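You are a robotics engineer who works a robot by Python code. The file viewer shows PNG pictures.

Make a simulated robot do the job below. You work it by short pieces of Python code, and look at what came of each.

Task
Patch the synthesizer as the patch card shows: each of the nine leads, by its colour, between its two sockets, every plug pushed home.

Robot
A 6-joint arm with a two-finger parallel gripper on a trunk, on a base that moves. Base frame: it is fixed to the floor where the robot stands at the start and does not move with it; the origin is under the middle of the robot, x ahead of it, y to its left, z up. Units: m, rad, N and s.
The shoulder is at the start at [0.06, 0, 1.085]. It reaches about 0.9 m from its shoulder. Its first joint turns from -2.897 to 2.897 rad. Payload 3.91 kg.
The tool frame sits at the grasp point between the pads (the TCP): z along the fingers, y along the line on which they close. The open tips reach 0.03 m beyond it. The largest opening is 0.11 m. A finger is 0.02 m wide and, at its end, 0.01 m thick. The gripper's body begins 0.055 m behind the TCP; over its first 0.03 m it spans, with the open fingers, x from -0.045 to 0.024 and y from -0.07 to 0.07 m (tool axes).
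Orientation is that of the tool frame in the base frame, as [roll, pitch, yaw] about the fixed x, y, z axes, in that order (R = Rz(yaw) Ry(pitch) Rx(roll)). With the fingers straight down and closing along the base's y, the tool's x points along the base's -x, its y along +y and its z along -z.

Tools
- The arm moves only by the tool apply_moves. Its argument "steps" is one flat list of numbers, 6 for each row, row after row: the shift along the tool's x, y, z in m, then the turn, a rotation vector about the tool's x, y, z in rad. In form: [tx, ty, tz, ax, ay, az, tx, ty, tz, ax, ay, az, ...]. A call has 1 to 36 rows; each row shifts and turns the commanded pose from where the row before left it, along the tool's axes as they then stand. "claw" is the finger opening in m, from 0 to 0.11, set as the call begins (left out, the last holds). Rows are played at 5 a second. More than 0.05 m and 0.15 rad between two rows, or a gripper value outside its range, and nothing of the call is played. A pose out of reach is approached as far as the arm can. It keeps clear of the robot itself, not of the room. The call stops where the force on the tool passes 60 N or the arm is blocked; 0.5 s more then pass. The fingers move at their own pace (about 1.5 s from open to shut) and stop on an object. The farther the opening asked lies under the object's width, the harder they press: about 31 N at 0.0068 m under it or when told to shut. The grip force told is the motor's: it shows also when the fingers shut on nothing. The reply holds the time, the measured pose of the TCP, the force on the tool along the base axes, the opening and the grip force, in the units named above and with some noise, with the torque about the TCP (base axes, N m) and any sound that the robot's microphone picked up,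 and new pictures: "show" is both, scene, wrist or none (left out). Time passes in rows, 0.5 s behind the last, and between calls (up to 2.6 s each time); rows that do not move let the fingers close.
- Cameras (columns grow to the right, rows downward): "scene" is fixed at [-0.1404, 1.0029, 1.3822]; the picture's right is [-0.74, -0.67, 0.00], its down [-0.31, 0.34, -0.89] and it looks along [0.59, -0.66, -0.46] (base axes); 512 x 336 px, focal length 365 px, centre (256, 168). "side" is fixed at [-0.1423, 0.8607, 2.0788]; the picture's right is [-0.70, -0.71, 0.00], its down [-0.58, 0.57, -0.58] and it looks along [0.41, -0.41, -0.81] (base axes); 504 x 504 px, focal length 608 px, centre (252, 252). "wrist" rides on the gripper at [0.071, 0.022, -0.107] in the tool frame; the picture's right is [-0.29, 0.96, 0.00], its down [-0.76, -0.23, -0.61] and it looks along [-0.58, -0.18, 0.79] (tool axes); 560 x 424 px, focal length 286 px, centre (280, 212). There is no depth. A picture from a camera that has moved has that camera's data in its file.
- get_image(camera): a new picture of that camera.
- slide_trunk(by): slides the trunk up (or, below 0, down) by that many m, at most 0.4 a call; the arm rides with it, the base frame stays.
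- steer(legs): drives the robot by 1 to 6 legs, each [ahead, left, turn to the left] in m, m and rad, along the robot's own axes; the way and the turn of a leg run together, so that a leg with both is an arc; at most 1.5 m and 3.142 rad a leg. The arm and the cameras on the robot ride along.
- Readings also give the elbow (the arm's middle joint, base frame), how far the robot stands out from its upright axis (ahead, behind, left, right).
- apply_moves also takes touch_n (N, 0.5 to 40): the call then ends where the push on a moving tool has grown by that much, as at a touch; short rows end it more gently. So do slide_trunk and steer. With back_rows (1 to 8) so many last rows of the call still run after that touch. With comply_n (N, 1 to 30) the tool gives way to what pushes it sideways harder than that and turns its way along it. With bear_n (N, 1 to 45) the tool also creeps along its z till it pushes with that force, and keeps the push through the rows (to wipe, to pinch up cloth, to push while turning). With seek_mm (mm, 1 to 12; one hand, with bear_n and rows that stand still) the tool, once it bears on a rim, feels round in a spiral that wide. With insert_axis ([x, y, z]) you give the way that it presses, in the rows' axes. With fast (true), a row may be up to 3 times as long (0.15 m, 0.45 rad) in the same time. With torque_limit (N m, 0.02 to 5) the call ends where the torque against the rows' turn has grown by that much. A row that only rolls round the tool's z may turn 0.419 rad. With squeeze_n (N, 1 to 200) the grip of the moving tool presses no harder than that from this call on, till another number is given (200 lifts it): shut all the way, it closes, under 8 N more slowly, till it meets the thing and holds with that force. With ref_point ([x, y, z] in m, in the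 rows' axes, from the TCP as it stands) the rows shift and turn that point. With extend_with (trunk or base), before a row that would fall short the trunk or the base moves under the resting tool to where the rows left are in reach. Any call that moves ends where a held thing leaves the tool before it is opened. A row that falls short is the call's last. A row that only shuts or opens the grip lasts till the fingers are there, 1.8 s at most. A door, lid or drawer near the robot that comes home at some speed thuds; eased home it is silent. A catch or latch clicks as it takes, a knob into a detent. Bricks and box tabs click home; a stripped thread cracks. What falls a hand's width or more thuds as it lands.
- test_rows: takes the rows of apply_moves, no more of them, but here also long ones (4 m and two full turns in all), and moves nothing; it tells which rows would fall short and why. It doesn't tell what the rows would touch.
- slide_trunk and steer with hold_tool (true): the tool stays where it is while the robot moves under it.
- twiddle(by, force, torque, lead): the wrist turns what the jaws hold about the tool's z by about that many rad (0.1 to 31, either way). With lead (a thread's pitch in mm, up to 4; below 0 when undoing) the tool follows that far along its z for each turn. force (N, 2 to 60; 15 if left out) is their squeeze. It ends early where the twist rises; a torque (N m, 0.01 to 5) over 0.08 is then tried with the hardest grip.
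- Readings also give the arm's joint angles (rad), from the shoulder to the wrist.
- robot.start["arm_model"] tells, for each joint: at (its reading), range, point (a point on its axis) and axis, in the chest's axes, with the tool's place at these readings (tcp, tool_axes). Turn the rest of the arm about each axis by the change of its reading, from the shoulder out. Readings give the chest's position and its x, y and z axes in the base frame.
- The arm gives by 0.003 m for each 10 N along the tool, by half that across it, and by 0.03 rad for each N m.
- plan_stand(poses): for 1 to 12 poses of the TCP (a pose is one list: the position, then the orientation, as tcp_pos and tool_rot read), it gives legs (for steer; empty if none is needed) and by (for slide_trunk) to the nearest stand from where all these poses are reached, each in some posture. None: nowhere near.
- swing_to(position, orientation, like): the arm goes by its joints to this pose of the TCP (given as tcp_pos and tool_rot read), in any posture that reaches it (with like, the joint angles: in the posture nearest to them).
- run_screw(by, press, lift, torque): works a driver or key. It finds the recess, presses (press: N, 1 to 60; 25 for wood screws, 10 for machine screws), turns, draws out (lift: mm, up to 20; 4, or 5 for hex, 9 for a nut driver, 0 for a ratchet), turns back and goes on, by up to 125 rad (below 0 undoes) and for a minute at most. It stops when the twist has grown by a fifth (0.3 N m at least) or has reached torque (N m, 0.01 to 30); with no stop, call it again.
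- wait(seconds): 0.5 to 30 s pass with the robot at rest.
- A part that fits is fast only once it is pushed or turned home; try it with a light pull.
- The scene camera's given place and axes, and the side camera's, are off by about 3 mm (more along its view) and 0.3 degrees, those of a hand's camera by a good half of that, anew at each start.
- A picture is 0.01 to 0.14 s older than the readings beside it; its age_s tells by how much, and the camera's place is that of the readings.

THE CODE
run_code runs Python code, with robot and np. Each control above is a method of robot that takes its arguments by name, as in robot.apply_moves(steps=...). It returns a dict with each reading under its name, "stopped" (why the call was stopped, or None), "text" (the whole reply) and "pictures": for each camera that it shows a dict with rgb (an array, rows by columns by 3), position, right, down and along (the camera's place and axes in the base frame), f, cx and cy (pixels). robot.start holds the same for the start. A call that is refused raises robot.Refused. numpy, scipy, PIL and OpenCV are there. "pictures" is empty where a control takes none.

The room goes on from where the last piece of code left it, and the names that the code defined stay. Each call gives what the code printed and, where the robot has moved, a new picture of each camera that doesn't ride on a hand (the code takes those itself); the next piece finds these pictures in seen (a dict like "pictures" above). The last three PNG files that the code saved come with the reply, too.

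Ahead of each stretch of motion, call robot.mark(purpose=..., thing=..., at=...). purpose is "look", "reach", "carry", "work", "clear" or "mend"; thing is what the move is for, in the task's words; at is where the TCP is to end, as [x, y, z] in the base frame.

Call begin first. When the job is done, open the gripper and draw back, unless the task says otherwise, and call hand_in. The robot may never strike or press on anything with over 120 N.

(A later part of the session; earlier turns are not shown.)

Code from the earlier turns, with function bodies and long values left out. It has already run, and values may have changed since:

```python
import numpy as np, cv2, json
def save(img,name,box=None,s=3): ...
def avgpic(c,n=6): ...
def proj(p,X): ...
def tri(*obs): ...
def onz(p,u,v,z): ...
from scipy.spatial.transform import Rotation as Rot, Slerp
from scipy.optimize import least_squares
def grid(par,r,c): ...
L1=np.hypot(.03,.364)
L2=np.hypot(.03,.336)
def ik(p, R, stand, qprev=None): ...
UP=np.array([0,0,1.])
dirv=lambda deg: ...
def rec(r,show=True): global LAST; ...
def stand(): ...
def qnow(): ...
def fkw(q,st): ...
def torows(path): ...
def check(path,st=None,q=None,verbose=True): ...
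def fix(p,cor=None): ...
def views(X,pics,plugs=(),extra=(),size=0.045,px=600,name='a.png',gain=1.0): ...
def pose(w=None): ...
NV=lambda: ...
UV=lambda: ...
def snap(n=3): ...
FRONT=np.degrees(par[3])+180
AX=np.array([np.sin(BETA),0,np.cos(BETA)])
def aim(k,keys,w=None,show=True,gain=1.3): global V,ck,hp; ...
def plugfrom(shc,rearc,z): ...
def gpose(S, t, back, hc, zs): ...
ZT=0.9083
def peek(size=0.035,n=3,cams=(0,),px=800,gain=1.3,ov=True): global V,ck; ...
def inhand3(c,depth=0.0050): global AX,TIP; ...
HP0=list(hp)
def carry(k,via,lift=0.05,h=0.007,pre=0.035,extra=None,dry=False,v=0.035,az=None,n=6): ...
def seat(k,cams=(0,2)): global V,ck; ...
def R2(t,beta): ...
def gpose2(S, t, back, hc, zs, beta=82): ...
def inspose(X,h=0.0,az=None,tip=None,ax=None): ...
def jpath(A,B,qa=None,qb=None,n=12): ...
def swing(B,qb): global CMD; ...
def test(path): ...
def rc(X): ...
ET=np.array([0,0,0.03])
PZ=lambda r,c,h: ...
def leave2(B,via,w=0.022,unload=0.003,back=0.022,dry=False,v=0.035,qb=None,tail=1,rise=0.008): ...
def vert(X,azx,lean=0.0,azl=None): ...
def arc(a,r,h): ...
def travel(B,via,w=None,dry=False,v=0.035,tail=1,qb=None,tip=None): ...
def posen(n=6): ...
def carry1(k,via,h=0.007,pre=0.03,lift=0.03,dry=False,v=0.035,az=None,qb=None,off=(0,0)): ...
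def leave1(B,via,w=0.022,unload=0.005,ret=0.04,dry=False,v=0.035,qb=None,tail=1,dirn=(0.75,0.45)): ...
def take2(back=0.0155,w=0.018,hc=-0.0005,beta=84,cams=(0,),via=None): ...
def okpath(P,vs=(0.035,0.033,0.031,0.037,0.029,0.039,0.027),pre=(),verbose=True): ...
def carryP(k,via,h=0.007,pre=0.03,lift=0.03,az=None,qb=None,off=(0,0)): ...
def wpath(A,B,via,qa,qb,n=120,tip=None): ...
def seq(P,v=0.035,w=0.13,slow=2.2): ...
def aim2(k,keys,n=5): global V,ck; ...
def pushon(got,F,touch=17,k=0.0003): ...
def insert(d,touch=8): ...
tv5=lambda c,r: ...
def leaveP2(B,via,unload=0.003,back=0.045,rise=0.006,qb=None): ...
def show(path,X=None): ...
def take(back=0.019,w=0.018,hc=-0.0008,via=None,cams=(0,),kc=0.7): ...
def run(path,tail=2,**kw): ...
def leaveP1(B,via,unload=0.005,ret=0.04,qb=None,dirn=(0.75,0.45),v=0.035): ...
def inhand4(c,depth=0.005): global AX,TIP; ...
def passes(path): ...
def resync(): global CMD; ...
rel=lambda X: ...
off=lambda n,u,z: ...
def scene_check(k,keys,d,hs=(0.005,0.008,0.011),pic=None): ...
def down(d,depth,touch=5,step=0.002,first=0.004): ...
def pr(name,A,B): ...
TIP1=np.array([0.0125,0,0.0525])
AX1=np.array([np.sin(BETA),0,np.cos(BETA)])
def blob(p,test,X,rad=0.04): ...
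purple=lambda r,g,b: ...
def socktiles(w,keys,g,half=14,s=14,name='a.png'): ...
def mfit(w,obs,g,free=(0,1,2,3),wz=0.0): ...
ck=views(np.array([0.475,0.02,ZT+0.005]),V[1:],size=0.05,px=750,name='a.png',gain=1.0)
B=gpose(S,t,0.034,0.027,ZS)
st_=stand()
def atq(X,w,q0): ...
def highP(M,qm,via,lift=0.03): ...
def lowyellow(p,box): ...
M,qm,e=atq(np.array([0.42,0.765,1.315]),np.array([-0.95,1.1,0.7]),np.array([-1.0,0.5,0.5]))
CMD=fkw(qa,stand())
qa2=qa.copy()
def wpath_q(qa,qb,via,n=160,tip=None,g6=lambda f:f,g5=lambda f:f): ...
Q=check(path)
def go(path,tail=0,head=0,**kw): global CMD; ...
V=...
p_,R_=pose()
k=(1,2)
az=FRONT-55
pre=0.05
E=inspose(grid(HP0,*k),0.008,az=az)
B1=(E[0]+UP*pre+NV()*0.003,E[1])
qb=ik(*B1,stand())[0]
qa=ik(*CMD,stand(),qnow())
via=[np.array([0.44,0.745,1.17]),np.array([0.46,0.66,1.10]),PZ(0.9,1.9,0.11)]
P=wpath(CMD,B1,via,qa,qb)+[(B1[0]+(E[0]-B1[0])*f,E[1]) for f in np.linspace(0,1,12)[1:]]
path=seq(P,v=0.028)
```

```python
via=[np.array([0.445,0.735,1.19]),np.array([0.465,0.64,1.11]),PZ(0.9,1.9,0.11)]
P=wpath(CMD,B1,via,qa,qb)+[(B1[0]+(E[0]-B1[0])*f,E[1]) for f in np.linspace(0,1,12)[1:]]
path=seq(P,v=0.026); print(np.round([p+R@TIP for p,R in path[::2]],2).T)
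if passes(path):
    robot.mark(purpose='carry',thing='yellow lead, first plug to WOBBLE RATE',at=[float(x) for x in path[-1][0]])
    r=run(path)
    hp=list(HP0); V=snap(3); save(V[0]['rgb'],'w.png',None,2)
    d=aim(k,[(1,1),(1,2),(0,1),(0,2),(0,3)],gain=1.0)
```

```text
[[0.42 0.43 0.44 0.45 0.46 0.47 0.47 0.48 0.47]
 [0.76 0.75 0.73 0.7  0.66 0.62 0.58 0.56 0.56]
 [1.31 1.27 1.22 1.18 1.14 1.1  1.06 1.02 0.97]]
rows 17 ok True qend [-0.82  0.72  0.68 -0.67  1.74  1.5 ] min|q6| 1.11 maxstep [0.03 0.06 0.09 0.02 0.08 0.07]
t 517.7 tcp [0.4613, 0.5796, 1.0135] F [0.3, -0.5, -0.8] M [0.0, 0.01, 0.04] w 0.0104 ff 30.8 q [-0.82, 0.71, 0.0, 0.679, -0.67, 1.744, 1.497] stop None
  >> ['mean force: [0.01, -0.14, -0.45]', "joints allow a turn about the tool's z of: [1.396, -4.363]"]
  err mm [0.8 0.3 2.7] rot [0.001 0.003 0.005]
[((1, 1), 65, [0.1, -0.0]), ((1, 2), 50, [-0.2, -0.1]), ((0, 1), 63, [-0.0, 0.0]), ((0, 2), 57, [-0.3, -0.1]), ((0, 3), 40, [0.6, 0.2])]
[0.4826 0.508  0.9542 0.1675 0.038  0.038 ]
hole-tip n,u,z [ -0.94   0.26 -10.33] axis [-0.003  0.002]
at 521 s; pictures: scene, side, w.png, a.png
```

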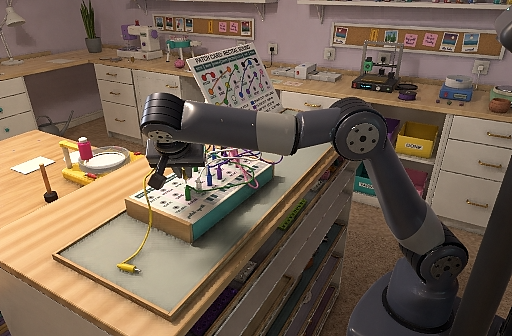

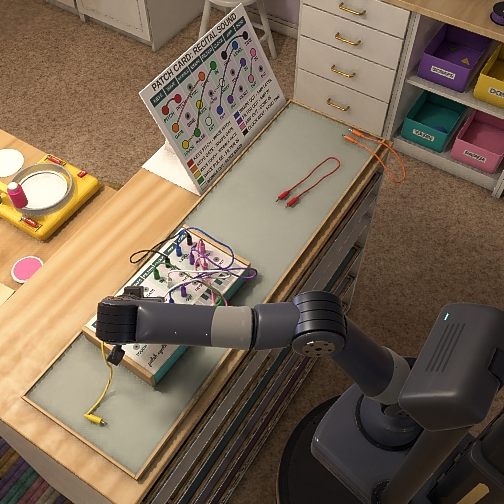

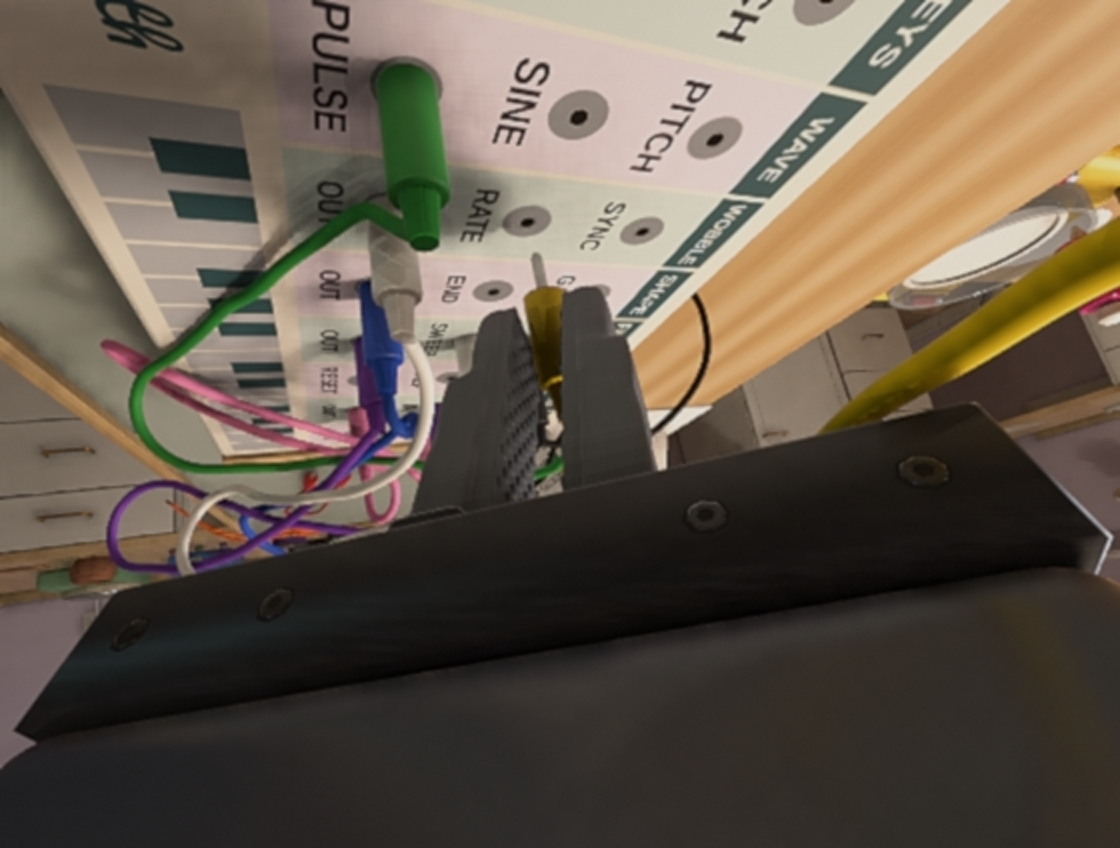

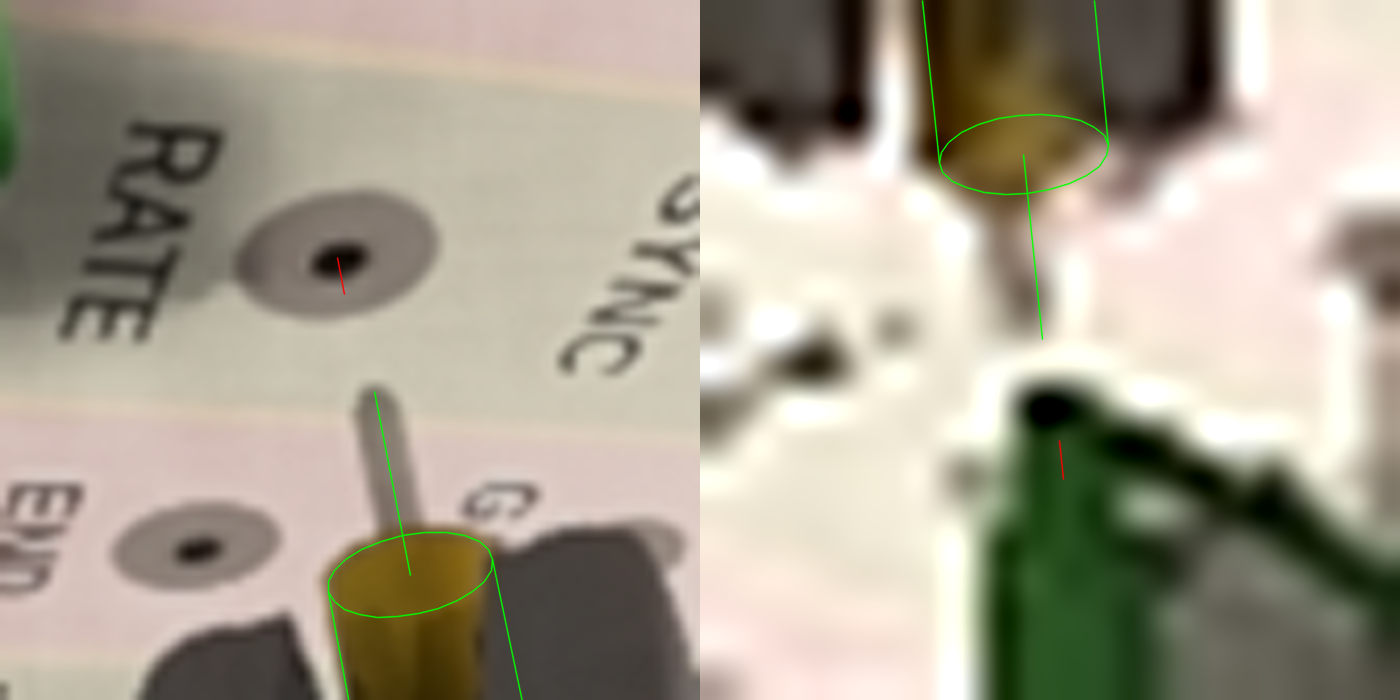

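```python
d=NV()*-0.0009+UV()*0.0003+UP*-0.0103
robot.mark(purpose='work',thing='yellow lead, push plug into WOBBLE RATE',at=[float(x) for x in CMD[0]+d-UP*0.0135])
r,ok=insert(d); print(ok)
seat(k)
X0=onz(fix(V[1]),95,420,ZT+0.005); print(X0)
cb_=views(X0,V[1:],size=0.07,px=750,name='b.png',gain=1.0)
```

```text
rows 9 ok True qend [-0.82  0.71  0.74 -0.67  1.7   1.54] min|q6| 1.70 maxstep [0.   0.   0.01 0.   0.01 0.01]
t 523.4 tcp [0.4591, 0.5803, 0.9949] F [1.7, -1.5, 4.5] M [-0.11, -0.1, -0.01] w 0.0104 ff 31.0 q [-0.822, 0.705, 0.0, 0.745, -0.672, 1.696, 1.538] stop None
  >> ["joints allow a turn about the tool's z of: [1.396, -4.538]"]
  err mm [1.3 0.1 2.7] rot [-0.004 -0.002  0.006]
depth 7.9
rows 7 ok True qend [-0.82  0.71  0.78 -0.67  1.67  1.56] min|q6| 1.67 maxstep [0.   0.01 0.01 0.   0.   0.01]
t 526.1 tcp [0.4594, 0.5787, 0.9874] F [2.1, 0.5, 16.3] M [-0.21, -0.22, 0.04] w 0.0104 ff 30.9 q [-0.824, 0.702, 0.0, 0.773, -0.675, 1.672, 1.557] stop None
  >> ["joints allow a turn about the tool's z of: [1.396, -4.538]", 'heard: snap']
  err mm [-0.1  1.4  8.4] rot [-0.002 -0.013  0.006]
depth 14.3
True
[0.3773 0.7821 0.9133]
at 529 s; pictures: scene, side, a.png, b.png
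```

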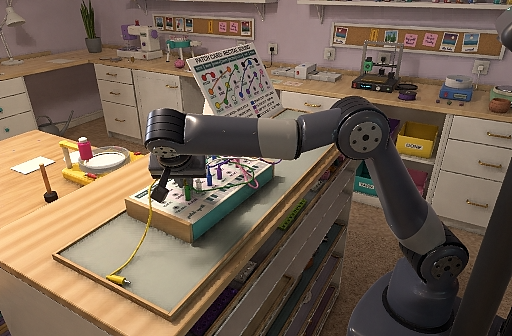

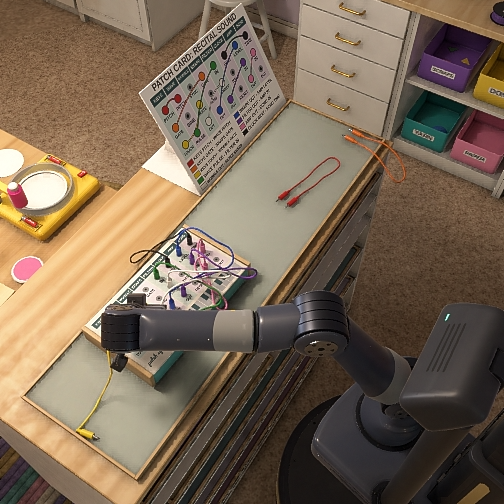

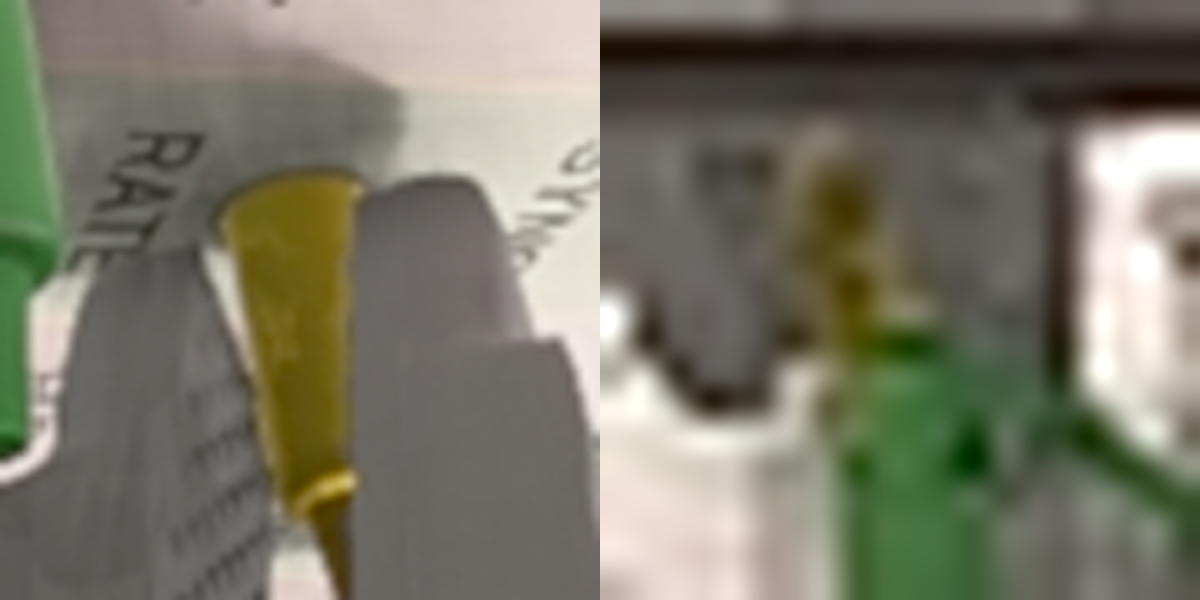

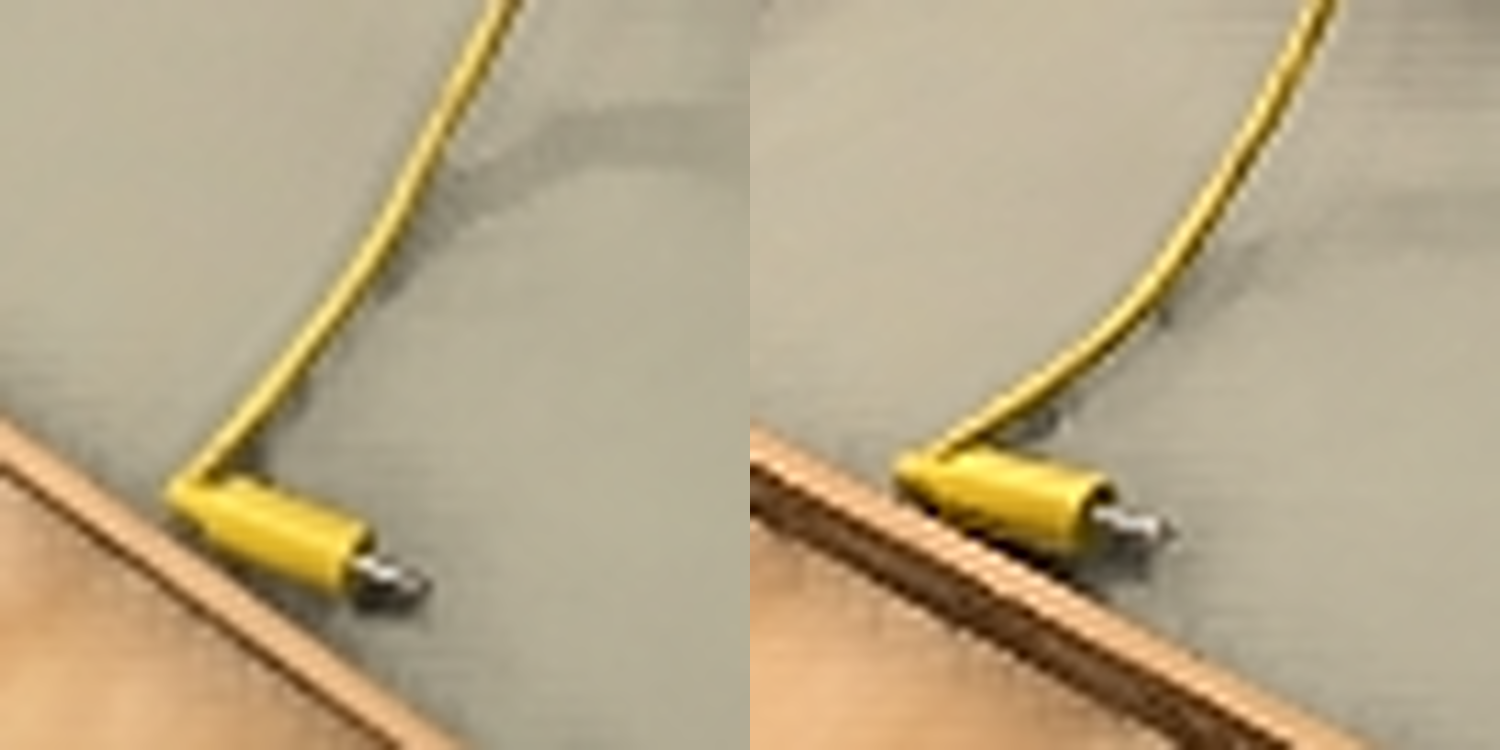

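```python
print(tri(cb_(358,560),cb_(1095,513)),tri(cb_(222,510),cb_(950,480)))
S,t=plugfrom(cb_(358,560),cb_(222,510),ZT+0.0052)
for z in (0.010,0.012,0.014):
    a=onz(*cb_(0,407),ZT+z); b=onz(*cb_(470,748),ZT+z); a2=onz(*cb_(752,425),ZT+z); b2=onz(*cb_(1380,748),ZT+z); print(z,a,b,a2,b2,[round(float((x-S)@UV())*1e3,1) for x in(a,b,a2,b2)])
B=gpose2(S,t,0.015,0.05,ZT,beta=84); st_=stand(); print(qnow(),[np.round(q,2) for q in ik(*B,st_)])
via=[PZ(1.2,1.2,0.19),PZ(2.2,-2.5,0.16),np.array([S[0]+0.01,S[1],1.04])]
path=leaveP1(B,via,unload=0.0075,qb=ik(*B,st_)[0]); print(len(path)); show(path)
```

```text
(array([0.354 , 0.8024, 0.915 ]), [0.0001, 0.0001]) (array([0.3774, 0.814 , 0.9152]), [0.0004, 0.0004])
S [0.3546 0.8023 0.9135] az -154.1 len 26.0
0.01 [0.4173 0.8303 0.9183] [0.3136 0.8081 0.9183] [0.4097 0.8309 0.9183] [0.2761 0.8007 0.9183] [17.7, 12.3, 19.6, 10.9]
0.012 [0.4164 0.8303 0.9203] [0.3128 0.8082 0.9203] [0.4073 0.8317 0.9203] [0.2743 0.8016 0.9203] [17.9, 12.5, 20.7, 12.1]
0.014 [0.4154 0.8304 0.9223] [0.312  0.8083 0.9223] [0.4049 0.8324 0.9223] [0.2725 0.8024 0.9223] [18.1, 12.7, 21.8, 13.2]
Traceback (most recent call last):
  File "code238", line 5, in <module>
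    B=gpose2(S,t,0.015,0.05,ZT,beta=84); st_=stand(); print(qnow(),[np.round(q,2) for q in ik(*B,st_)])
                                                                                           ~~^^^^^^^^
TypeError: 'NoneType' object is not iterable
at 529 s; pictures: none, as the robot has not moved
```

```python
print(L1+L2,stand())
TIP2=np.array([-0.0285,-0.001,0.0287]); AX2=np.array([-np.sin(np.radians(84.2)),0,np.cos(np.radians(84.2))])
poses={'yel pre':gpose2(S,t,0.015,0.05,ZT,beta=84),
 '(2,0) front':inspose(grid(HP0,2,0),0.006,tip=TIP2,ax=AX2),
 'orange pre':gpose(np.array([0.543,-0.171,0]),dirv(0),0.034,0.026,ZT),'orange':gpose(np.array([0.543,-0.171,0]),dirv(0),0.019,0,ZT),
 '(0,3) -60':inspose(grid(HP0,0,3),0.06,az=FRONT-60,tip=TIP1,ax=AX1),'(0,3) 0':inspose(grid(HP0,0,3),0.06,az=FRONT,tip=TIP1,ax=AX1),
 '(1,0) -70':inspose(grid(HP0,1,0),0.05,az=FRONT-70,tip=TIP2,ax=AX2),'(0,0) -70':inspose(grid(HP0,0,0),0.05,az=FRONT-70,tip=TIP2,ax=AX2),'(0,0) -65':inspose(grid(HP0,0,0),0.05,az=FRONT-65,tip=TIP2,ax=AX2),
 'red 90 pre':gpose(np.array([0.486,0.116,0]),dirv(90),0.034,0.026,ZT),'red 90':gpose(np.array([0.486,0.116,0]),dirv(90),0.019,0,ZT),'red 80 pre':gpose(np.array([0.486,0.116,0]),dirv(80),0.034,0.026,ZT),
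 '(0,1) 0':inspose(grid(HP0,0,1),0.06,az=FRONT,tip=TIP1,ax=AX1),'(0,1) -60':inspose(grid(HP0,0,1),0.06,az=FRONT-60,tip=TIP1,ax=AX1),
 'far left':gpose2(np.array([0.49,0.83,0]),dirv(90),0.015,0.05,ZT,beta=84)}
s0=np.array(stand())
for n_,X in poses.items():
    out=[]
    for dx,dy in ((0,0),(0,0.06),(0,0.10),(0.02,0.10),(0,0.14)):
        q=ik(*X,s0+np.array([dx,dy,0,0])); out.append('    none     ' if q is None else 'q4 %.2f q6 %.2f'%(q[0][2],q[0][4]))
    print('%-12s'%n_,' | '.join(out))
```

```text
0.7025707985820568 (-0.0637, 0.2632, 0.8497, np.float64(0.0030999900697239245))
yel pre          none      |     none      | q4 0.07 q6 2.15 | q4 0.26 q6 2.05 | q4 0.42 q6 1.99
(2,0) front  q4 1.69 q6 0.91 | q4 1.85 q6 0.85 | q4 1.94 q6 0.79 | q4 1.98 q6 0.83 | q4 2.02 q6 0.72
orange pre   q4 0.94 q6 1.01 | q4 0.67 q6 1.14 | q4 0.41 q6 1.24 | q4 0.50 q6 1.23 |     none     
orange       q4 0.95 q6 0.96 | q4 0.67 q6 1.09 | q4 0.42 q6 1.20 | q4 0.51 q6 1.18 |     none     
(0,3) -60    q4 0.26 q6 1.94 | q4 0.58 q6 1.79 | q4 0.71 q6 1.72 | q4 0.80 q6 1.71 | q4 0.82 q6 1.65
(0,3) 0      q4 1.01 q6 1.14 | q4 1.12 q6 1.08 | q4 1.18 q6 1.06 | q4 1.24 q6 1.05 | q4 1.22 q6 1.04
(1,0) -70        none      | q4 0.55 q6 2.03 | q4 0.77 q6 1.98 | q4 0.84 q6 2.01 | q4 0.94 q6 1.93
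(0,0) -70        none      | q4 0.30 q6 2.00 | q4 0.59 q6 1.95 | q4 0.67 q6 1.97 | q4 0.78 q6 1.90
(0,0) -65        none      | q4 0.48 q6 1.92 | q4 0.71 q6 1.87 | q4 0.79 q6 1.89 | q4 0.89 q6 1.82
red 90 pre   q4 0.59 q6 2.10 | q4 0.24 q6 2.26 |     none      | q4 0.02 q6 2.38 |     none     
red 90       q4 0.71 q6 2.02 | q4 0.44 q6 2.16 | q4 0.12 q6 2.30 | q4 0.33 q6 2.25 |     none     
red 80 pre   q4 0.79 q6 1.94 | q4 0.53 q6 2.07 | q4 0.27 q6 2.18 | q4 0.41 q6 2.16 |     none     
(0,1) 0      q4 0.86 q6 1.22 | q4 1.02 q6 1.15 | q4 1.10 q6 1.11 | q4 1.16 q6 1.10 | q4 1.17 q6 1.08
(0,1) -60        none      | q4 0.25 q6 1.97 | q4 0.49 q6 1.86 | q4 0.59 q6 1.84 | q4 0.65 q6 1.77
far left         none      |     none      |     none      |     none      |     none
at 529 s; pictures: none, as the robot has not moved
```

```python
poses['red2 pre']=gpose2(np.array([0.486,0.116,0]),dirv(90),0.015,0.05,ZT,beta=84)
poses['mid left']=gpose2(np.array([0.42,0.80,0]),dirv(100),0.015,0.05,ZT,beta=84)
poses['(0,0) -60']=inspose(grid(HP0,0,0),0.05,az=FRONT-60,tip=TIP2,ax=AX2)
for dx,dy in ((0,0),(0,0.05),(0,0.09),(0.03,0.07)):
    print('dx,dy',dx,dy,'  dz 0.1 | 0.15 | 0.2 | 0.28')
    for n_,X in poses.items():
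        out=[]
        for dz in (0.1,0.15,0.2,0.28):
            q=ik(*X,s0+np.array([dx,dy,dz,0])); out.append('      none      ' if q is None else 'q2 %.2f %.2f %.2f'%(q[0][1],q[0][2],q[0][4]))
        print('  %-12s'%n_,' | '.join(out))
```

```text
dx,dy 0 0   dz 0.1 | 0.15 | 0.2 | 0.28
  yel pre            none       |       none       | q2 1.38 -0.02 1.88 | q2 1.37 0.23 1.64
  (2,0) front  q2 0.57 1.79 1.02 | q2 0.69 1.80 1.08 | q2 0.83 1.80 1.15 | q2 1.05 1.74 1.25
  orange pre   q2 0.80 1.10 0.86 | q2 0.86 1.15 0.80 | q2 0.94 1.18 0.75 | q2 1.09 1.18 0.70
  orange       q2 0.86 1.09 0.82 | q2 0.93 1.12 0.76 | q2 1.01 1.14 0.72 | q2 1.16 1.12 0.68
  (0,3) -60    q2 0.79 0.70 1.66 | q2 0.80 0.83 1.56 | q2 0.84 0.92 1.46 | q2 0.92 1.02 1.31
  (0,3) 0      q2 0.41 1.28 0.86 | q2 0.45 1.39 0.73 | q2 0.50 1.47 0.60 | q2 0.63 1.55 0.42
  (1,0) -70    q2 1.27 0.30 2.08 | q2 1.31 0.37 2.06 | q2 1.37 0.39 2.05 | q2 1.51 0.35 2.02
  (0,0) -70          none       | q2 1.55 -0.12 2.05 | q2 1.56 -0.00 2.04 |       none      
  (0,0) -65    q2 1.32 0.21 1.97 | q2 1.35 0.29 1.96 | q2 1.41 0.32 1.94 | q2 1.55 0.27 1.93
  red 90 pre   q2 0.97 0.79 1.92 | q2 1.03 0.84 1.84 | q2 1.09 0.87 1.77 | q2 1.23 0.87 1.67
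  red 90       q2 0.97 0.87 1.85 | q2 1.03 0.91 1.77 | q2 1.11 0.93 1.70 | q2 1.25 0.91 1.61
  red 80 pre   q2 0.88 0.96 1.77 | q2 0.94 1.01 1.69 | q2 1.01 1.04 1.62 | q2 1.15 1.04 1.52
  (0,1) 0      q2 0.51 1.15 0.95 | q2 0.54 1.25 0.82 | q2 0.59 1.33 0.71 | q2 0.70 1.42 0.54
  (0,1) -60    q2 0.98 0.37 1.84 | q2 0.96 0.54 1.72 | q2 0.98 0.66 1.61 | q2 1.05 0.77 1.47
  far left           none       |       none       |       none       |       none      
  red2 pre     q2 0.65 1.03 1.50 | q2 0.68 1.12 1.37 | q2 0.74 1.19 1.25 | q2 0.85 1.26 1.07
  mid left     q2 1.20 0.03 1.84 | q2 1.14 0.30 1.64 | q2 1.15 0.43 1.49 | q2 1.21 0.54 1.32
  (0,0) -60    q2 1.21 0.43 1.88 | q2 1.26 0.48 1.87 | q2 1.32 0.50 1.85 | q2 1.46 0.47 1.83
dx,dy 0 0.05   dz 0.1 | 0.15 | 0.2 | 0.28
  yel pre      q2 1.11 0.21 1.92 | q2 1.09 0.40 1.75 | q2 1.10 0.52 1.61 | q2 1.18 0.62 1.44
  (2,0) front  q2 0.50 1.92 1.00 | q2 0.63 1.94 1.09 | q2 0.78 1.94 1.18 | q2 1.02 1.88 1.30
  orange pre   q2 0.91 0.90 0.95 | q2 0.97 0.95 0.89 | q2 1.04 0.98 0.84 | q2 1.18 0.98 0.78
  orange       q2 0.96 0.88 0.91 | q2 1.03 0.92 0.85 | q2 1.10 0.94 0.81 | q2 1.25 0.92 0.76
  (0,3) -60    q2 0.68 0.88 1.57 | q2 0.70 0.99 1.46 | q2 0.74 1.08 1.36 | q2 0.84 1.17 1.22
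  (0,3) 0      q2 0.34 1.37 0.81 | q2 0.38 1.47 0.67 | q2 0.44 1.56 0.54 | q2 0.57 1.65 0.34
  (1,0) -70    q2 1.08 0.67 2.01 | q2 1.14 0.71 1.99 | q2 1.21 0.73 1.97 | q2 1.35 0.70 1.93
  (0,0) -70    q2 1.19 0.46 1.99 | q2 1.24 0.52 1.97 | q2 1.30 0.54 1.95 | q2 1.44 0.50 1.93
  (0,0) -65    q2 1.11 0.61 1.90 | q2 1.17 0.66 1.88 | q2 1.24 0.68 1.87 | q2 1.38 0.65 1.84
  red 90 pre   q2 1.08 0.58 2.04 | q2 1.13 0.64 1.95 | q2 1.19 0.68 1.88 | q2 1.31 0.68 1.78
  red 90       q2 1.07 0.68 1.96 | q2 1.12 0.73 1.88 | q2 1.19 0.75 1.81 | q2 1.33 0.72 1.72
  red 80 pre   q2 0.98 0.78 1.87 | q2 1.03 0.84 1.79 | q2 1.10 0.87 1.72 | q2 1.23 0.86 1.63
  (0,1) 0      q2 0.42 1.27 0.88 | q2 0.46 1.37 0.75 | q2 0.51 1.45 0.63 | q2 0.64 1.54 0.46
  (0,1) -60    q2 0.82 0.65 1.71 | q2 0.83 0.78 1.60 | q2 0.86 0.88 1.50 | q2 0.94 0.98 1.36
  far left           none       |       none       | q2 1.34 0.05 1.68 | q2 1.35 0.26 1.46
  red2 pre     q2 0.71 0.93 1.55 | q2 0.74 1.03 1.42 | q2 0.79 1.10 1.30 | q2 0.90 1.17 1.12
  mid left     q2 0.96 0.49 1.63 | q2 0.97 0.62 1.49 | q2 1.00 0.71 1.37 | q2 1.09 0.80 1.20
  (0,0) -60    q2 1.05 0.74 1.82 | q2 1.11 0.78 1.80 | q2 1.18 0.80 1.78 | q2 1.32 0.77 1.76
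dx,dy 0 0.09   dz 0.1 | 0.15 | 0.2 | 0.28
  yel pre      q2 0.95 0.52 1.77 | q2 0.96 0.65 1.63 | q2 0.99 0.74 1.51 | q2 1.08 0.82 1.34
  (2,0) front  q2 0.44 2.03 0.99 | q2 0.59 2.05 1.10 | q2 0.75 2.04 1.21 | q2 1.01 1.98 1.35
  orange pre   q2 1.02 0.70 1.04 | q2 1.07 0.76 0.97 | q2 1.13 0.79 0.91 | q2 1.26 0.79 0.85
  orange       q2 1.07 0.68 1.00 | q2 1.13 0.73 0.94 | q2 1.20 0.75 0.89 | q2 1.33 0.72 0.83
  (0,3) -60    q2 0.61 0.99 1.50 | q2 0.64 1.10 1.39 | q2 0.68 1.19 1.29 | q2 0.78 1.27 1.15
  (0,3) 0      q2 0.30 1.43 0.78 | q2 0.34 1.53 0.63 | q2 0.40 1.61 0.50 | q2 0.54 1.71 0.29
  (1,0) -70    q2 0.98 0.87 1.95 | q2 1.04 0.91 1.93 | q2 1.12 0.93 1.90 | q2 1.26 0.90 1.87
  (0,0) -70    q2 1.07 0.71 1.93 | q2 1.12 0.75 1.91 | q2 1.20 0.76 1.89 | q2 1.34 0.74 1.86
  (0,0) -65    q2 1.00 0.82 1.85 | q2 1.07 0.86 1.83 | q2 1.14 0.88 1.81 | q2 1.28 0.85 1.78
  red 90 pre   q2 1.20 0.34 2.15 | q2 1.23 0.43 2.06 | q2 1.29 0.47 1.99 | q2 1.41 0.47 1.90
  red 90       q2 1.17 0.49 2.06 | q2 1.22 0.54 1.98 | q2 1.28 0.57 1.91 | q2 1.42 0.54 1.83
  red 80 pre   q2 1.07 0.60 1.96 | q2 1.12 0.66 1.89 | q2 1.18 0.70 1.82 | q2 1.31 0.69 1.72
  (0,1) 0      q2 0.36 1.35 0.84 | q2 0.40 1.45 0.71 | q2 0.46 1.53 0.58 | q2 0.59 1.62 0.39
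  (0,1) -60    q2 0.72 0.81 1.63 | q2 0.74 0.93 1.52 | q2 0.78 1.02 1.42 | q2 0.87 1.11 1.28
  far left     q2 1.22 0.00 1.86 | q2 1.15 0.29 1.64 | q2 1.15 0.42 1.50 | q2 1.22 0.53 1.32
  red2 pre     q2 0.76 0.84 1.59 | q2 0.79 0.94 1.46 | q2 0.84 1.01 1.34 | q2 0.94 1.09 1.17
  mid left     q2 0.85 0.69 1.55 | q2 0.87 0.80 1.41 | q2 0.91 0.88 1.29 | q2 1.01 0.96 1.12
  (0,0) -60    q2 0.95 0.93 1.76 | q2 1.01 0.97 1.75 | q2 1.09 0.98 1.73 | q2 1.24 0.96 1.70
dx,dy 0.03 0.07   dz 0.1 | 0.15 | 0.2 | 0.28
  yel pre      q2 0.93 0.54 1.76 | q2 0.94 0.67 1.62 | q2 0.98 0.76 1.50 | q2 1.07 0.84 1.33
  (2,0) front  q2 0.43 2.03 1.05 | q2 0.58 2.05 1.14 | q2 0.74 2.04 1.24 | q2 1.01 1.98 1.37
  orange pre   q2 0.91 0.90 1.00 | q2 0.97 0.95 0.94 | q2 1.04 0.98 0.89 | q2 1.18 0.98 0.83
  orange       q2 0.96 0.89 0.96 | q2 1.03 0.92 0.90 | q2 1.10 0.94 0.86 | q2 1.25 0.92 0.80
  (0,3) -60    q2 0.57 1.05 1.52 | q2 0.60 1.15 1.42 | q2 0.65 1.24 1.31 | q2 0.76 1.33 1.17
  (0,3) 0      q2 0.25 1.49 0.78 | q2 0.29 1.59 0.64 | q2 0.36 1.68 0.50 | q2 0.50 1.77 0.30
  (1,0) -70    q2 0.98 0.88 2.01 | q2 1.04 0.91 1.98 | q2 1.12 0.93 1.95 | q2 1.26 0.90 1.91
  (0,0) -70    q2 1.06 0.72 1.98 | q2 1.12 0.76 1.96 | q2 1.19 0.78 1.94 | q2 1.33 0.75 1.91
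  (0,0) -65    q2 1.00 0.83 1.90 | q2 1.06 0.87 1.88 | q2 1.14 0.88 1.86 | q2 1.28 0.86 1.83
  red 90 pre   q2 1.05 0.65 2.05 | q2 1.09 0.71 1.96 | q2 1.16 0.74 1.89 | q2 1.29 0.74 1.79
  red 90       q2 1.04 0.75 1.97 | q2 1.09 0.79 1.89 | q2 1.17 0.81 1.82 | q2 1.31 0.79 1.72
  red 80 pre   q2 0.95 0.83 1.89 | q2 1.01 0.88 1.81 | q2 1.07 0.91 1.74 | q2 1.21 0.91 1.64
  (0,1) 0      q2 0.33 1.39 0.86 | q2 0.37 1.50 0.73 | q2 0.43 1.58 0.60 | q2 0.56 1.67 0.42
  (0,1) -60    q2 0.70 0.85 1.65 | q2 0.72 0.97 1.55 | q2 0.76 1.06 1.45 | q2 0.85 1.15 1.30
  far left     q2 1.13 0.18 1.77 | q2 1.10 0.38 1.59 | q2 1.11 0.50 1.46 | q2 1.19 0.60 1.28
  red2 pre     q2 0.65 1.02 1.52 | q2 0.69 1.11 1.39 | q2 0.74 1.18 1.27 | q2 0.86 1.25 1.09
  mid left     q2 0.82 0.73 1.52 | q2 0.85 0.84 1.39 | q2 0.89 0.92 1.27 | q2 0.99 1.00 1.10
  (0,0) -60    q2 0.94 0.94 1.82 | q2 1.01 0.97 1.80 | q2 1.09 0.99 1.78 | q2 1.24 0.96 1.75
at 529 s; pictures: none, as the robot has not moved
```

```python
p0,R0=CMD; p1=p0+UP*0.0075; A=p1+(-R0[:,2]*0.75+UP*0.45)*0.045
path=[CMD,(p0+UP*0.004,R0),(p1,R0)]+[(p1+(A-p1)*f,R0) for f in (0.15,0.55,1.0)]
robot.mark(purpose='clear',thing='yellow lead, first plug',at=[float(x) for x in A+UP*0.2])
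r=run(path,tail=0,claw=0.019)
r=rec(robot.slide_trunk(by=0.2))
V=snap(2); save(V[2]['rgb'],'s.png',None,2)
```

```text
rows 5 ok True qend [-0.86  0.74  0.58 -0.69  1.83  1.48] min|q6| 1.67 maxstep [0.02 0.01 0.09 0.01 0.07 0.03]
t 531.1 tcp [0.4462, 0.5947, 1.0348] F [-0.8, -0.5, -0.7] M [-0.01, -0.01, 0.02] w 0.0186 ff 0.0 q [-0.859, 0.728, 0.0, 0.59, -0.686, 1.824, 1.478] stop None
  >> ["joints allow a turn about the tool's z of: [1.396, -4.363]"]
  err mm [ 1.4  1.3 -0.9] rot [-0.002  0.001  0.005]
t 534.8 tcp [0.4458, 0.5952, 1.233] F [0.1, -0.2, 1.1] M [0.03, 0.01, 0.0] w 0.0186 ff 0.1 q [-0.859, 0.728, 0.0, 0.592, -0.686, 1.822, 1.48] stop None
at 537 s; pictures: scene, side, s.png
```

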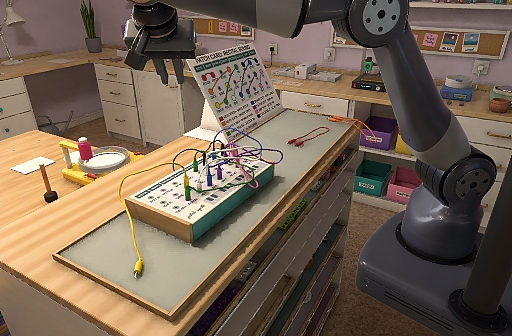

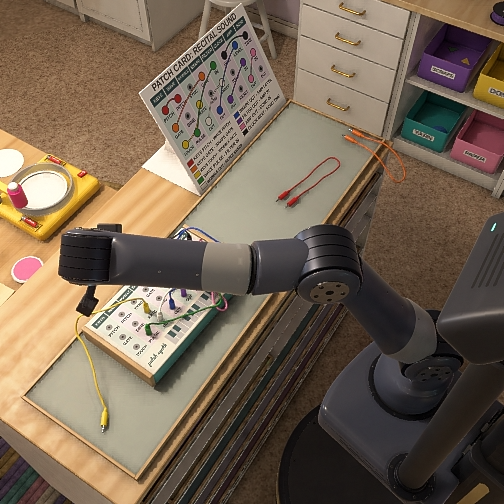

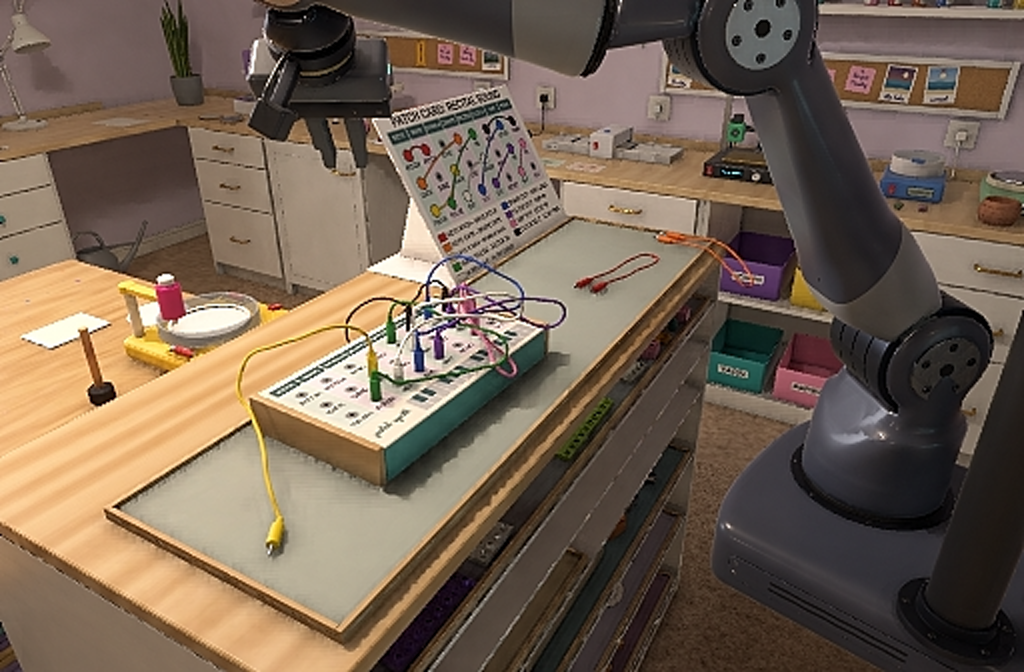

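```python
robot.mark(purpose='reach',thing='yellow lead, second plug',at=[float(x) for x in pose()[0]+np.array([0,0.05,0])])
r=rec(robot.steer(legs=[[0.0,0.05,0.0]])); print(stand())
CMD=fkw(qnow(),stand()); print(np.round(CMD[0]-pose()[0],4))
V=snap(3)
X0=onz(fix(V[1]),104,418,ZT+0.005); print(X0)
cb_=views(X0,V,size=0.05,px=640,name='b.png',gain=1.0)
```

```text
t 541.2 tcp [0.4437, 0.6455, 1.2328] F [-0.3, 0.4, -1.1] M [0.03, 0.01, 0.0] w 0.0186 ff 0.0 q [-0.86, 0.726, 0.0, 0.592, -0.686, 1.824, 1.48] stop None
(-0.0626, 0.3155, 1.0497, np.float64(0.0029999910000485996))
[-0.0018 -0.0011  0.0027]
[0.3681 0.7672 0.9133]
at 544 s; pictures: scene, side, b.png
```

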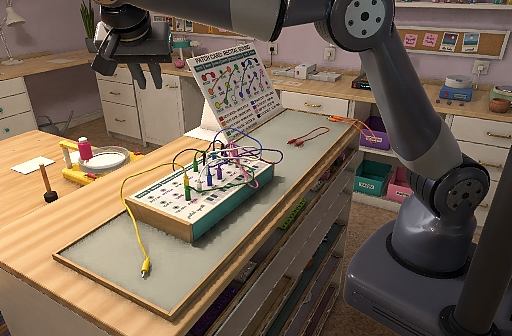

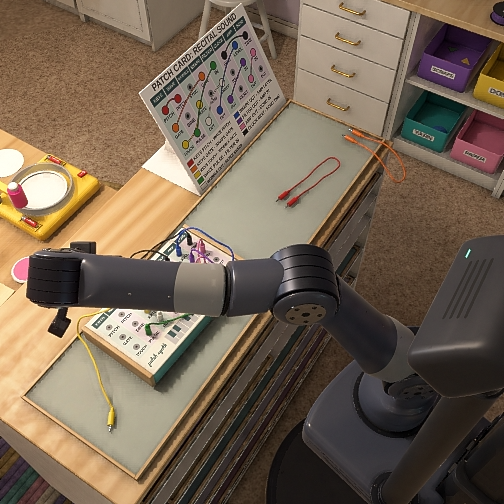

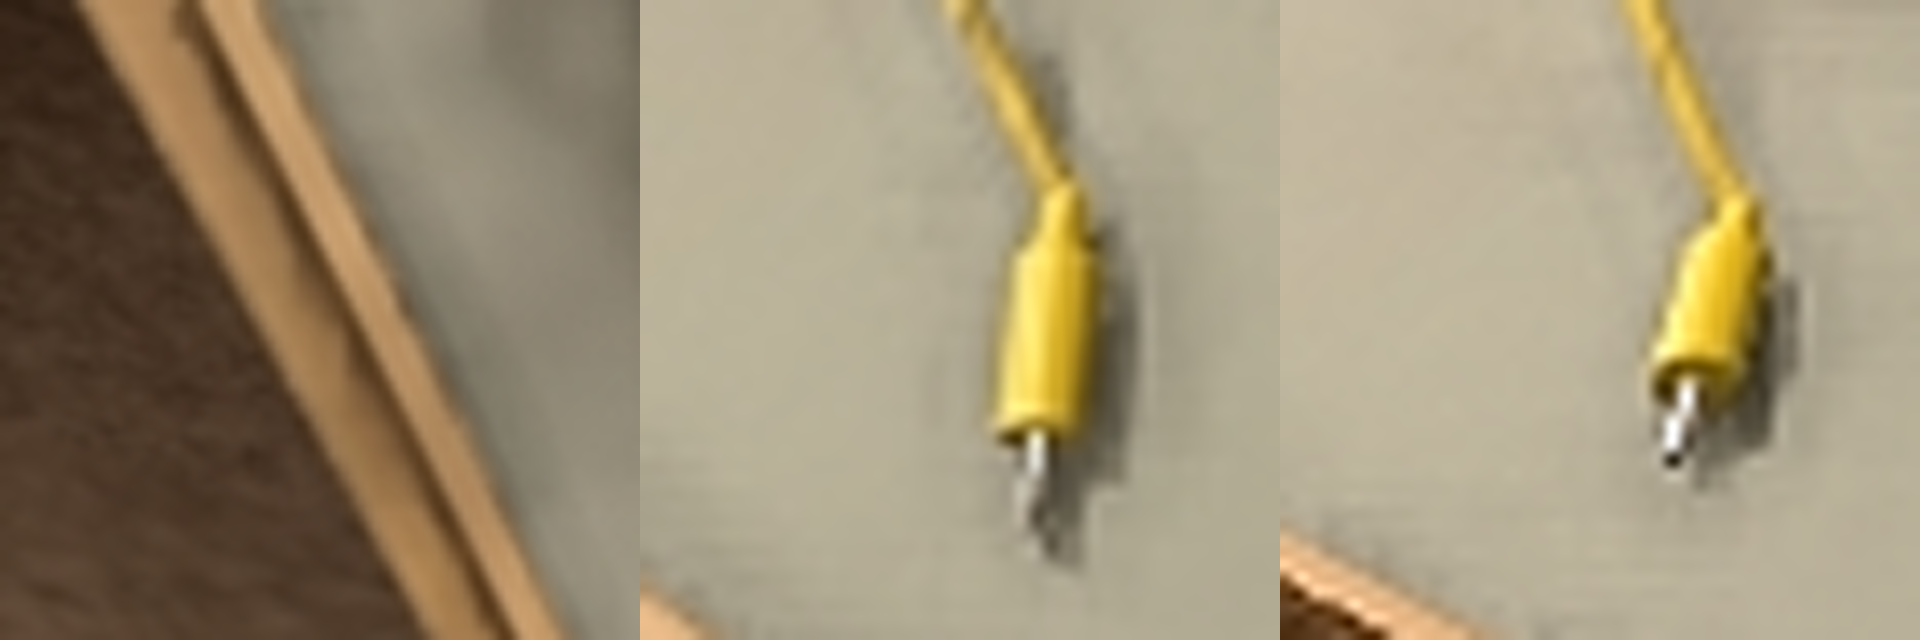

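```python
S,t=plugfrom(cb_(1038,432),cb_(1058,255),ZT+0.0052)
S=S+np.array([-0.002,-0.002,0])
B=gpose2(S,t,0.015,0.05,ZT,beta=84); st_=stand(); qs=ik(*B,st_); print(qnow(),np.round(qs[0],2))
P=wpath(CMD,B,[np.array([0.39,0.72,1.17]),np.array([S[0]+0.01,S[1]-0.01,1.05])],qnow(),qs[0],tip=ET)
path=seq(P,w=0.14); print(len(path)); show(path)
if passes(path):
    robot.mark(purpose='reach',thing='yellow lead, second plug',at=[float(x) for x in B[0]])
    r=run(path,tail=1,claw=0.02)
    peek(size=0.04,cams=(0,1,2),px=640,gain=1.0)
```

```text
S [0.3489 0.768  0.9135] az 136.7 len 25.6
[-0.86   0.726  0.592 -0.686  1.824  1.48 ] [-0.83  0.85  1.    0.11  1.29 -1.58]
26
rows 25 ok True qend [-0.83  0.85  1.    0.11  1.29 -1.58] min|q6| 1.29 maxstep [0.02 0.02 0.02 0.04 0.03 0.16]
[[ 0.73  0.71  0.69  0.68  0.68  0.68  0.69  0.7   0.72  0.75  0.77  0.81  0.84]
 [-0.69 -0.64 -0.59 -0.53 -0.47 -0.4  -0.34 -0.27 -0.21 -0.13 -0.06  0.02  0.09]
 [ 1.82  1.8   1.76  1.72  1.68  1.64  1.59  1.55  1.5   1.46  1.41  1.35  1.3 ]
 [ 1.48  1.32  1.09  0.87  0.63  0.39  0.15 -0.11 -0.37 -0.65 -0.93 -1.23 -1.53]]
[[1.2, 0.2, 256.7], [1.4, -0.2, 249.4], [1.6, -0.7, 237.4], [1.9, -1.2, 223.1], [2.1, -1.6, 206.5], [2.4, -2.0, 187.7], [2.6, -2.3, 166.7], [2.7, -2.6, 143.9], [2.9, -2.9, 119.2], [3.0, -3.1, 92.8], [3.1, -3.2, 65.2], [3.1, -3.3, 36.5], [3.1, -3.3, 9.5]]
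body low [308, 297, 282, 267, 252, 237, 221, 206, 187, 167, 145, 120, 91]
every row is in reach
rows 25 ok True qend [-0.83  0.85  1.    0.11  1.29 -1.58] min|q6| 1.29 maxstep [0.02 0.02 0.02 0.04 0.03 0.16]
t 552.9 tcp [0.3637, 0.75, 0.9857] F [0.0, 0.1, 0.2] M [-0.02, 0.01, -0.03] w 0.0194 ff 0.1 q [-0.833, 0.843, 0.0, 1.007, 0.105, 1.29, -1.578] stop None
  >> ["joints allow a turn about the tool's z of: [4.538, -1.396]"]
  err mm [ 1.4 -1.7 -1. ] rot [-0.005 -0.003 -0.004]
corner [-12.1   0.3  51.2]
at 556 s; pictures: scene, side, a.png
```

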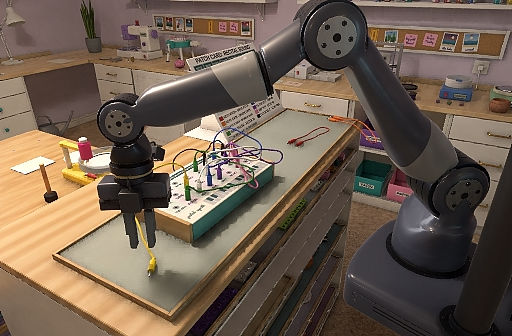

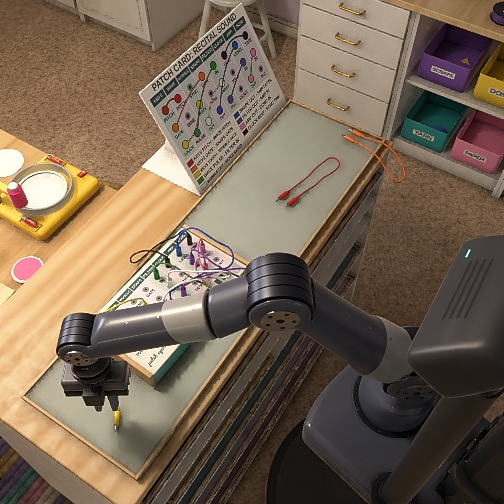

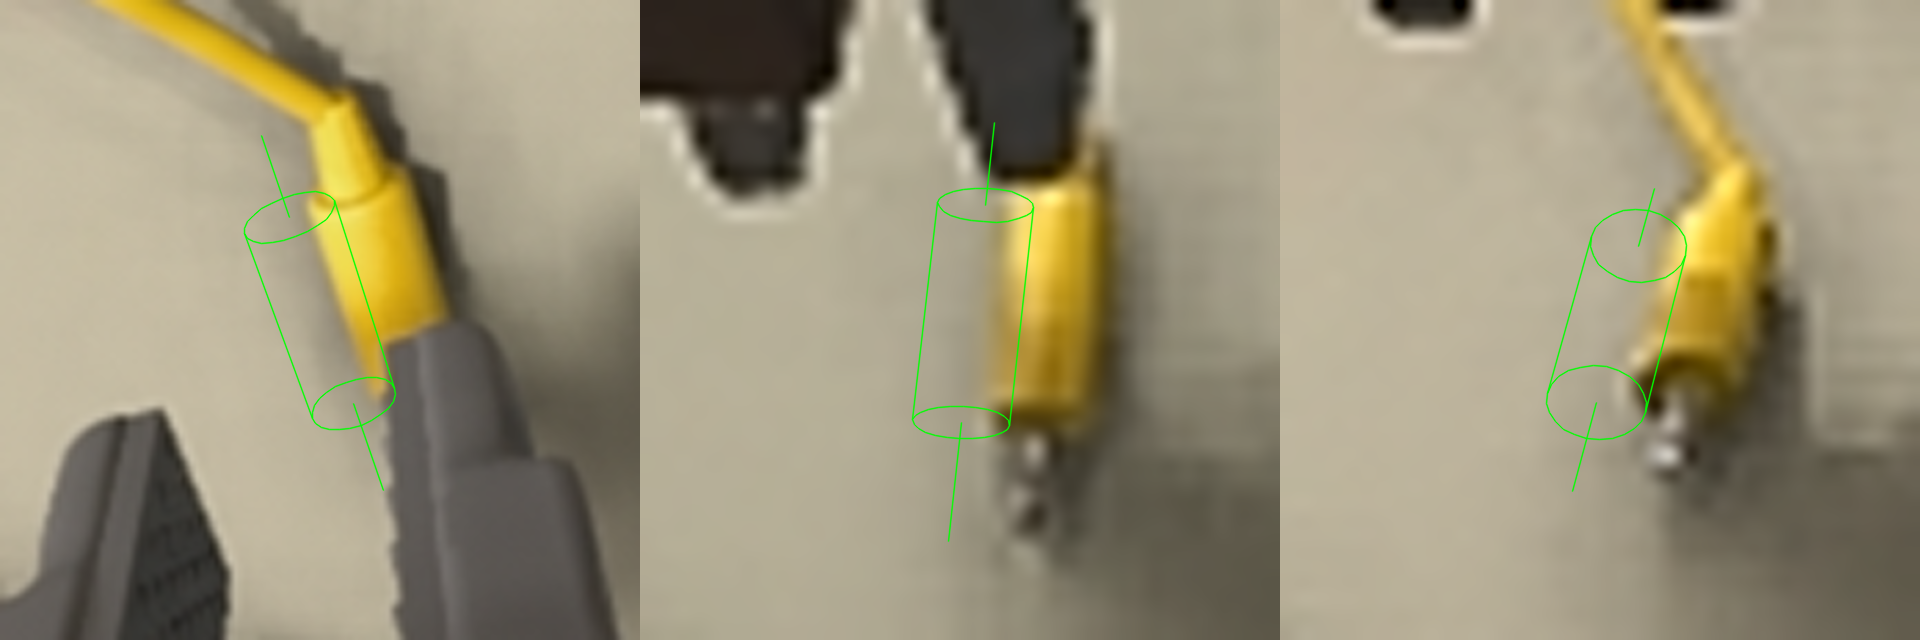

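```python
yellow=lambda r,g,b:(r-b>90)&(g-b>70)
def watch(test,n=12,cam='side'):
    last=None
    for i in range(n):
        w=avgpic(cam,3); f=fix(w); im=w['rgb'].astype(int); m=test(im[...,0],im[...,1],im[...,2]); uv=proj(f,S-t*0.012); yy,xx=np.nonzero(m); s=np.hypot(xx-uv[0],yy-uv[1])<0.022*w['f']/np.linalg.norm(f['position']-S)
        X=onz(f,xx[s].mean()+.5,yy[s].mean()+.5,ZT+0.005); print(np.round(X[:2],4),end=' ')
    print()
watch(yellow,14,'scene')
S,t=plugfrom(ck(1040,418),ck(1060,200),ZT+0.0052)
peek(size=0.035,cams=(0,1,2),px=640,gain=1.0)
```

```text
[0.3528 0.7449] [0.3525 0.7449] [0.3523 0.745 ] [0.3525 0.7448] [0.3525 0.7449] [0.3523 0.7449] [0.3525 0.7449] [0.3525 0.7448] [0.3525 0.7448] [0.3528 0.7447] [0.3525 0.7448] [0.3525 0.7448] [0.3525 0.7449] [0.3528 0.7447] 
S [0.3409 0.7592 0.9135] az 137.5 len 26.1
corner [-12.   -8.6  51.2]
at 559 s; pictures: a.png
```

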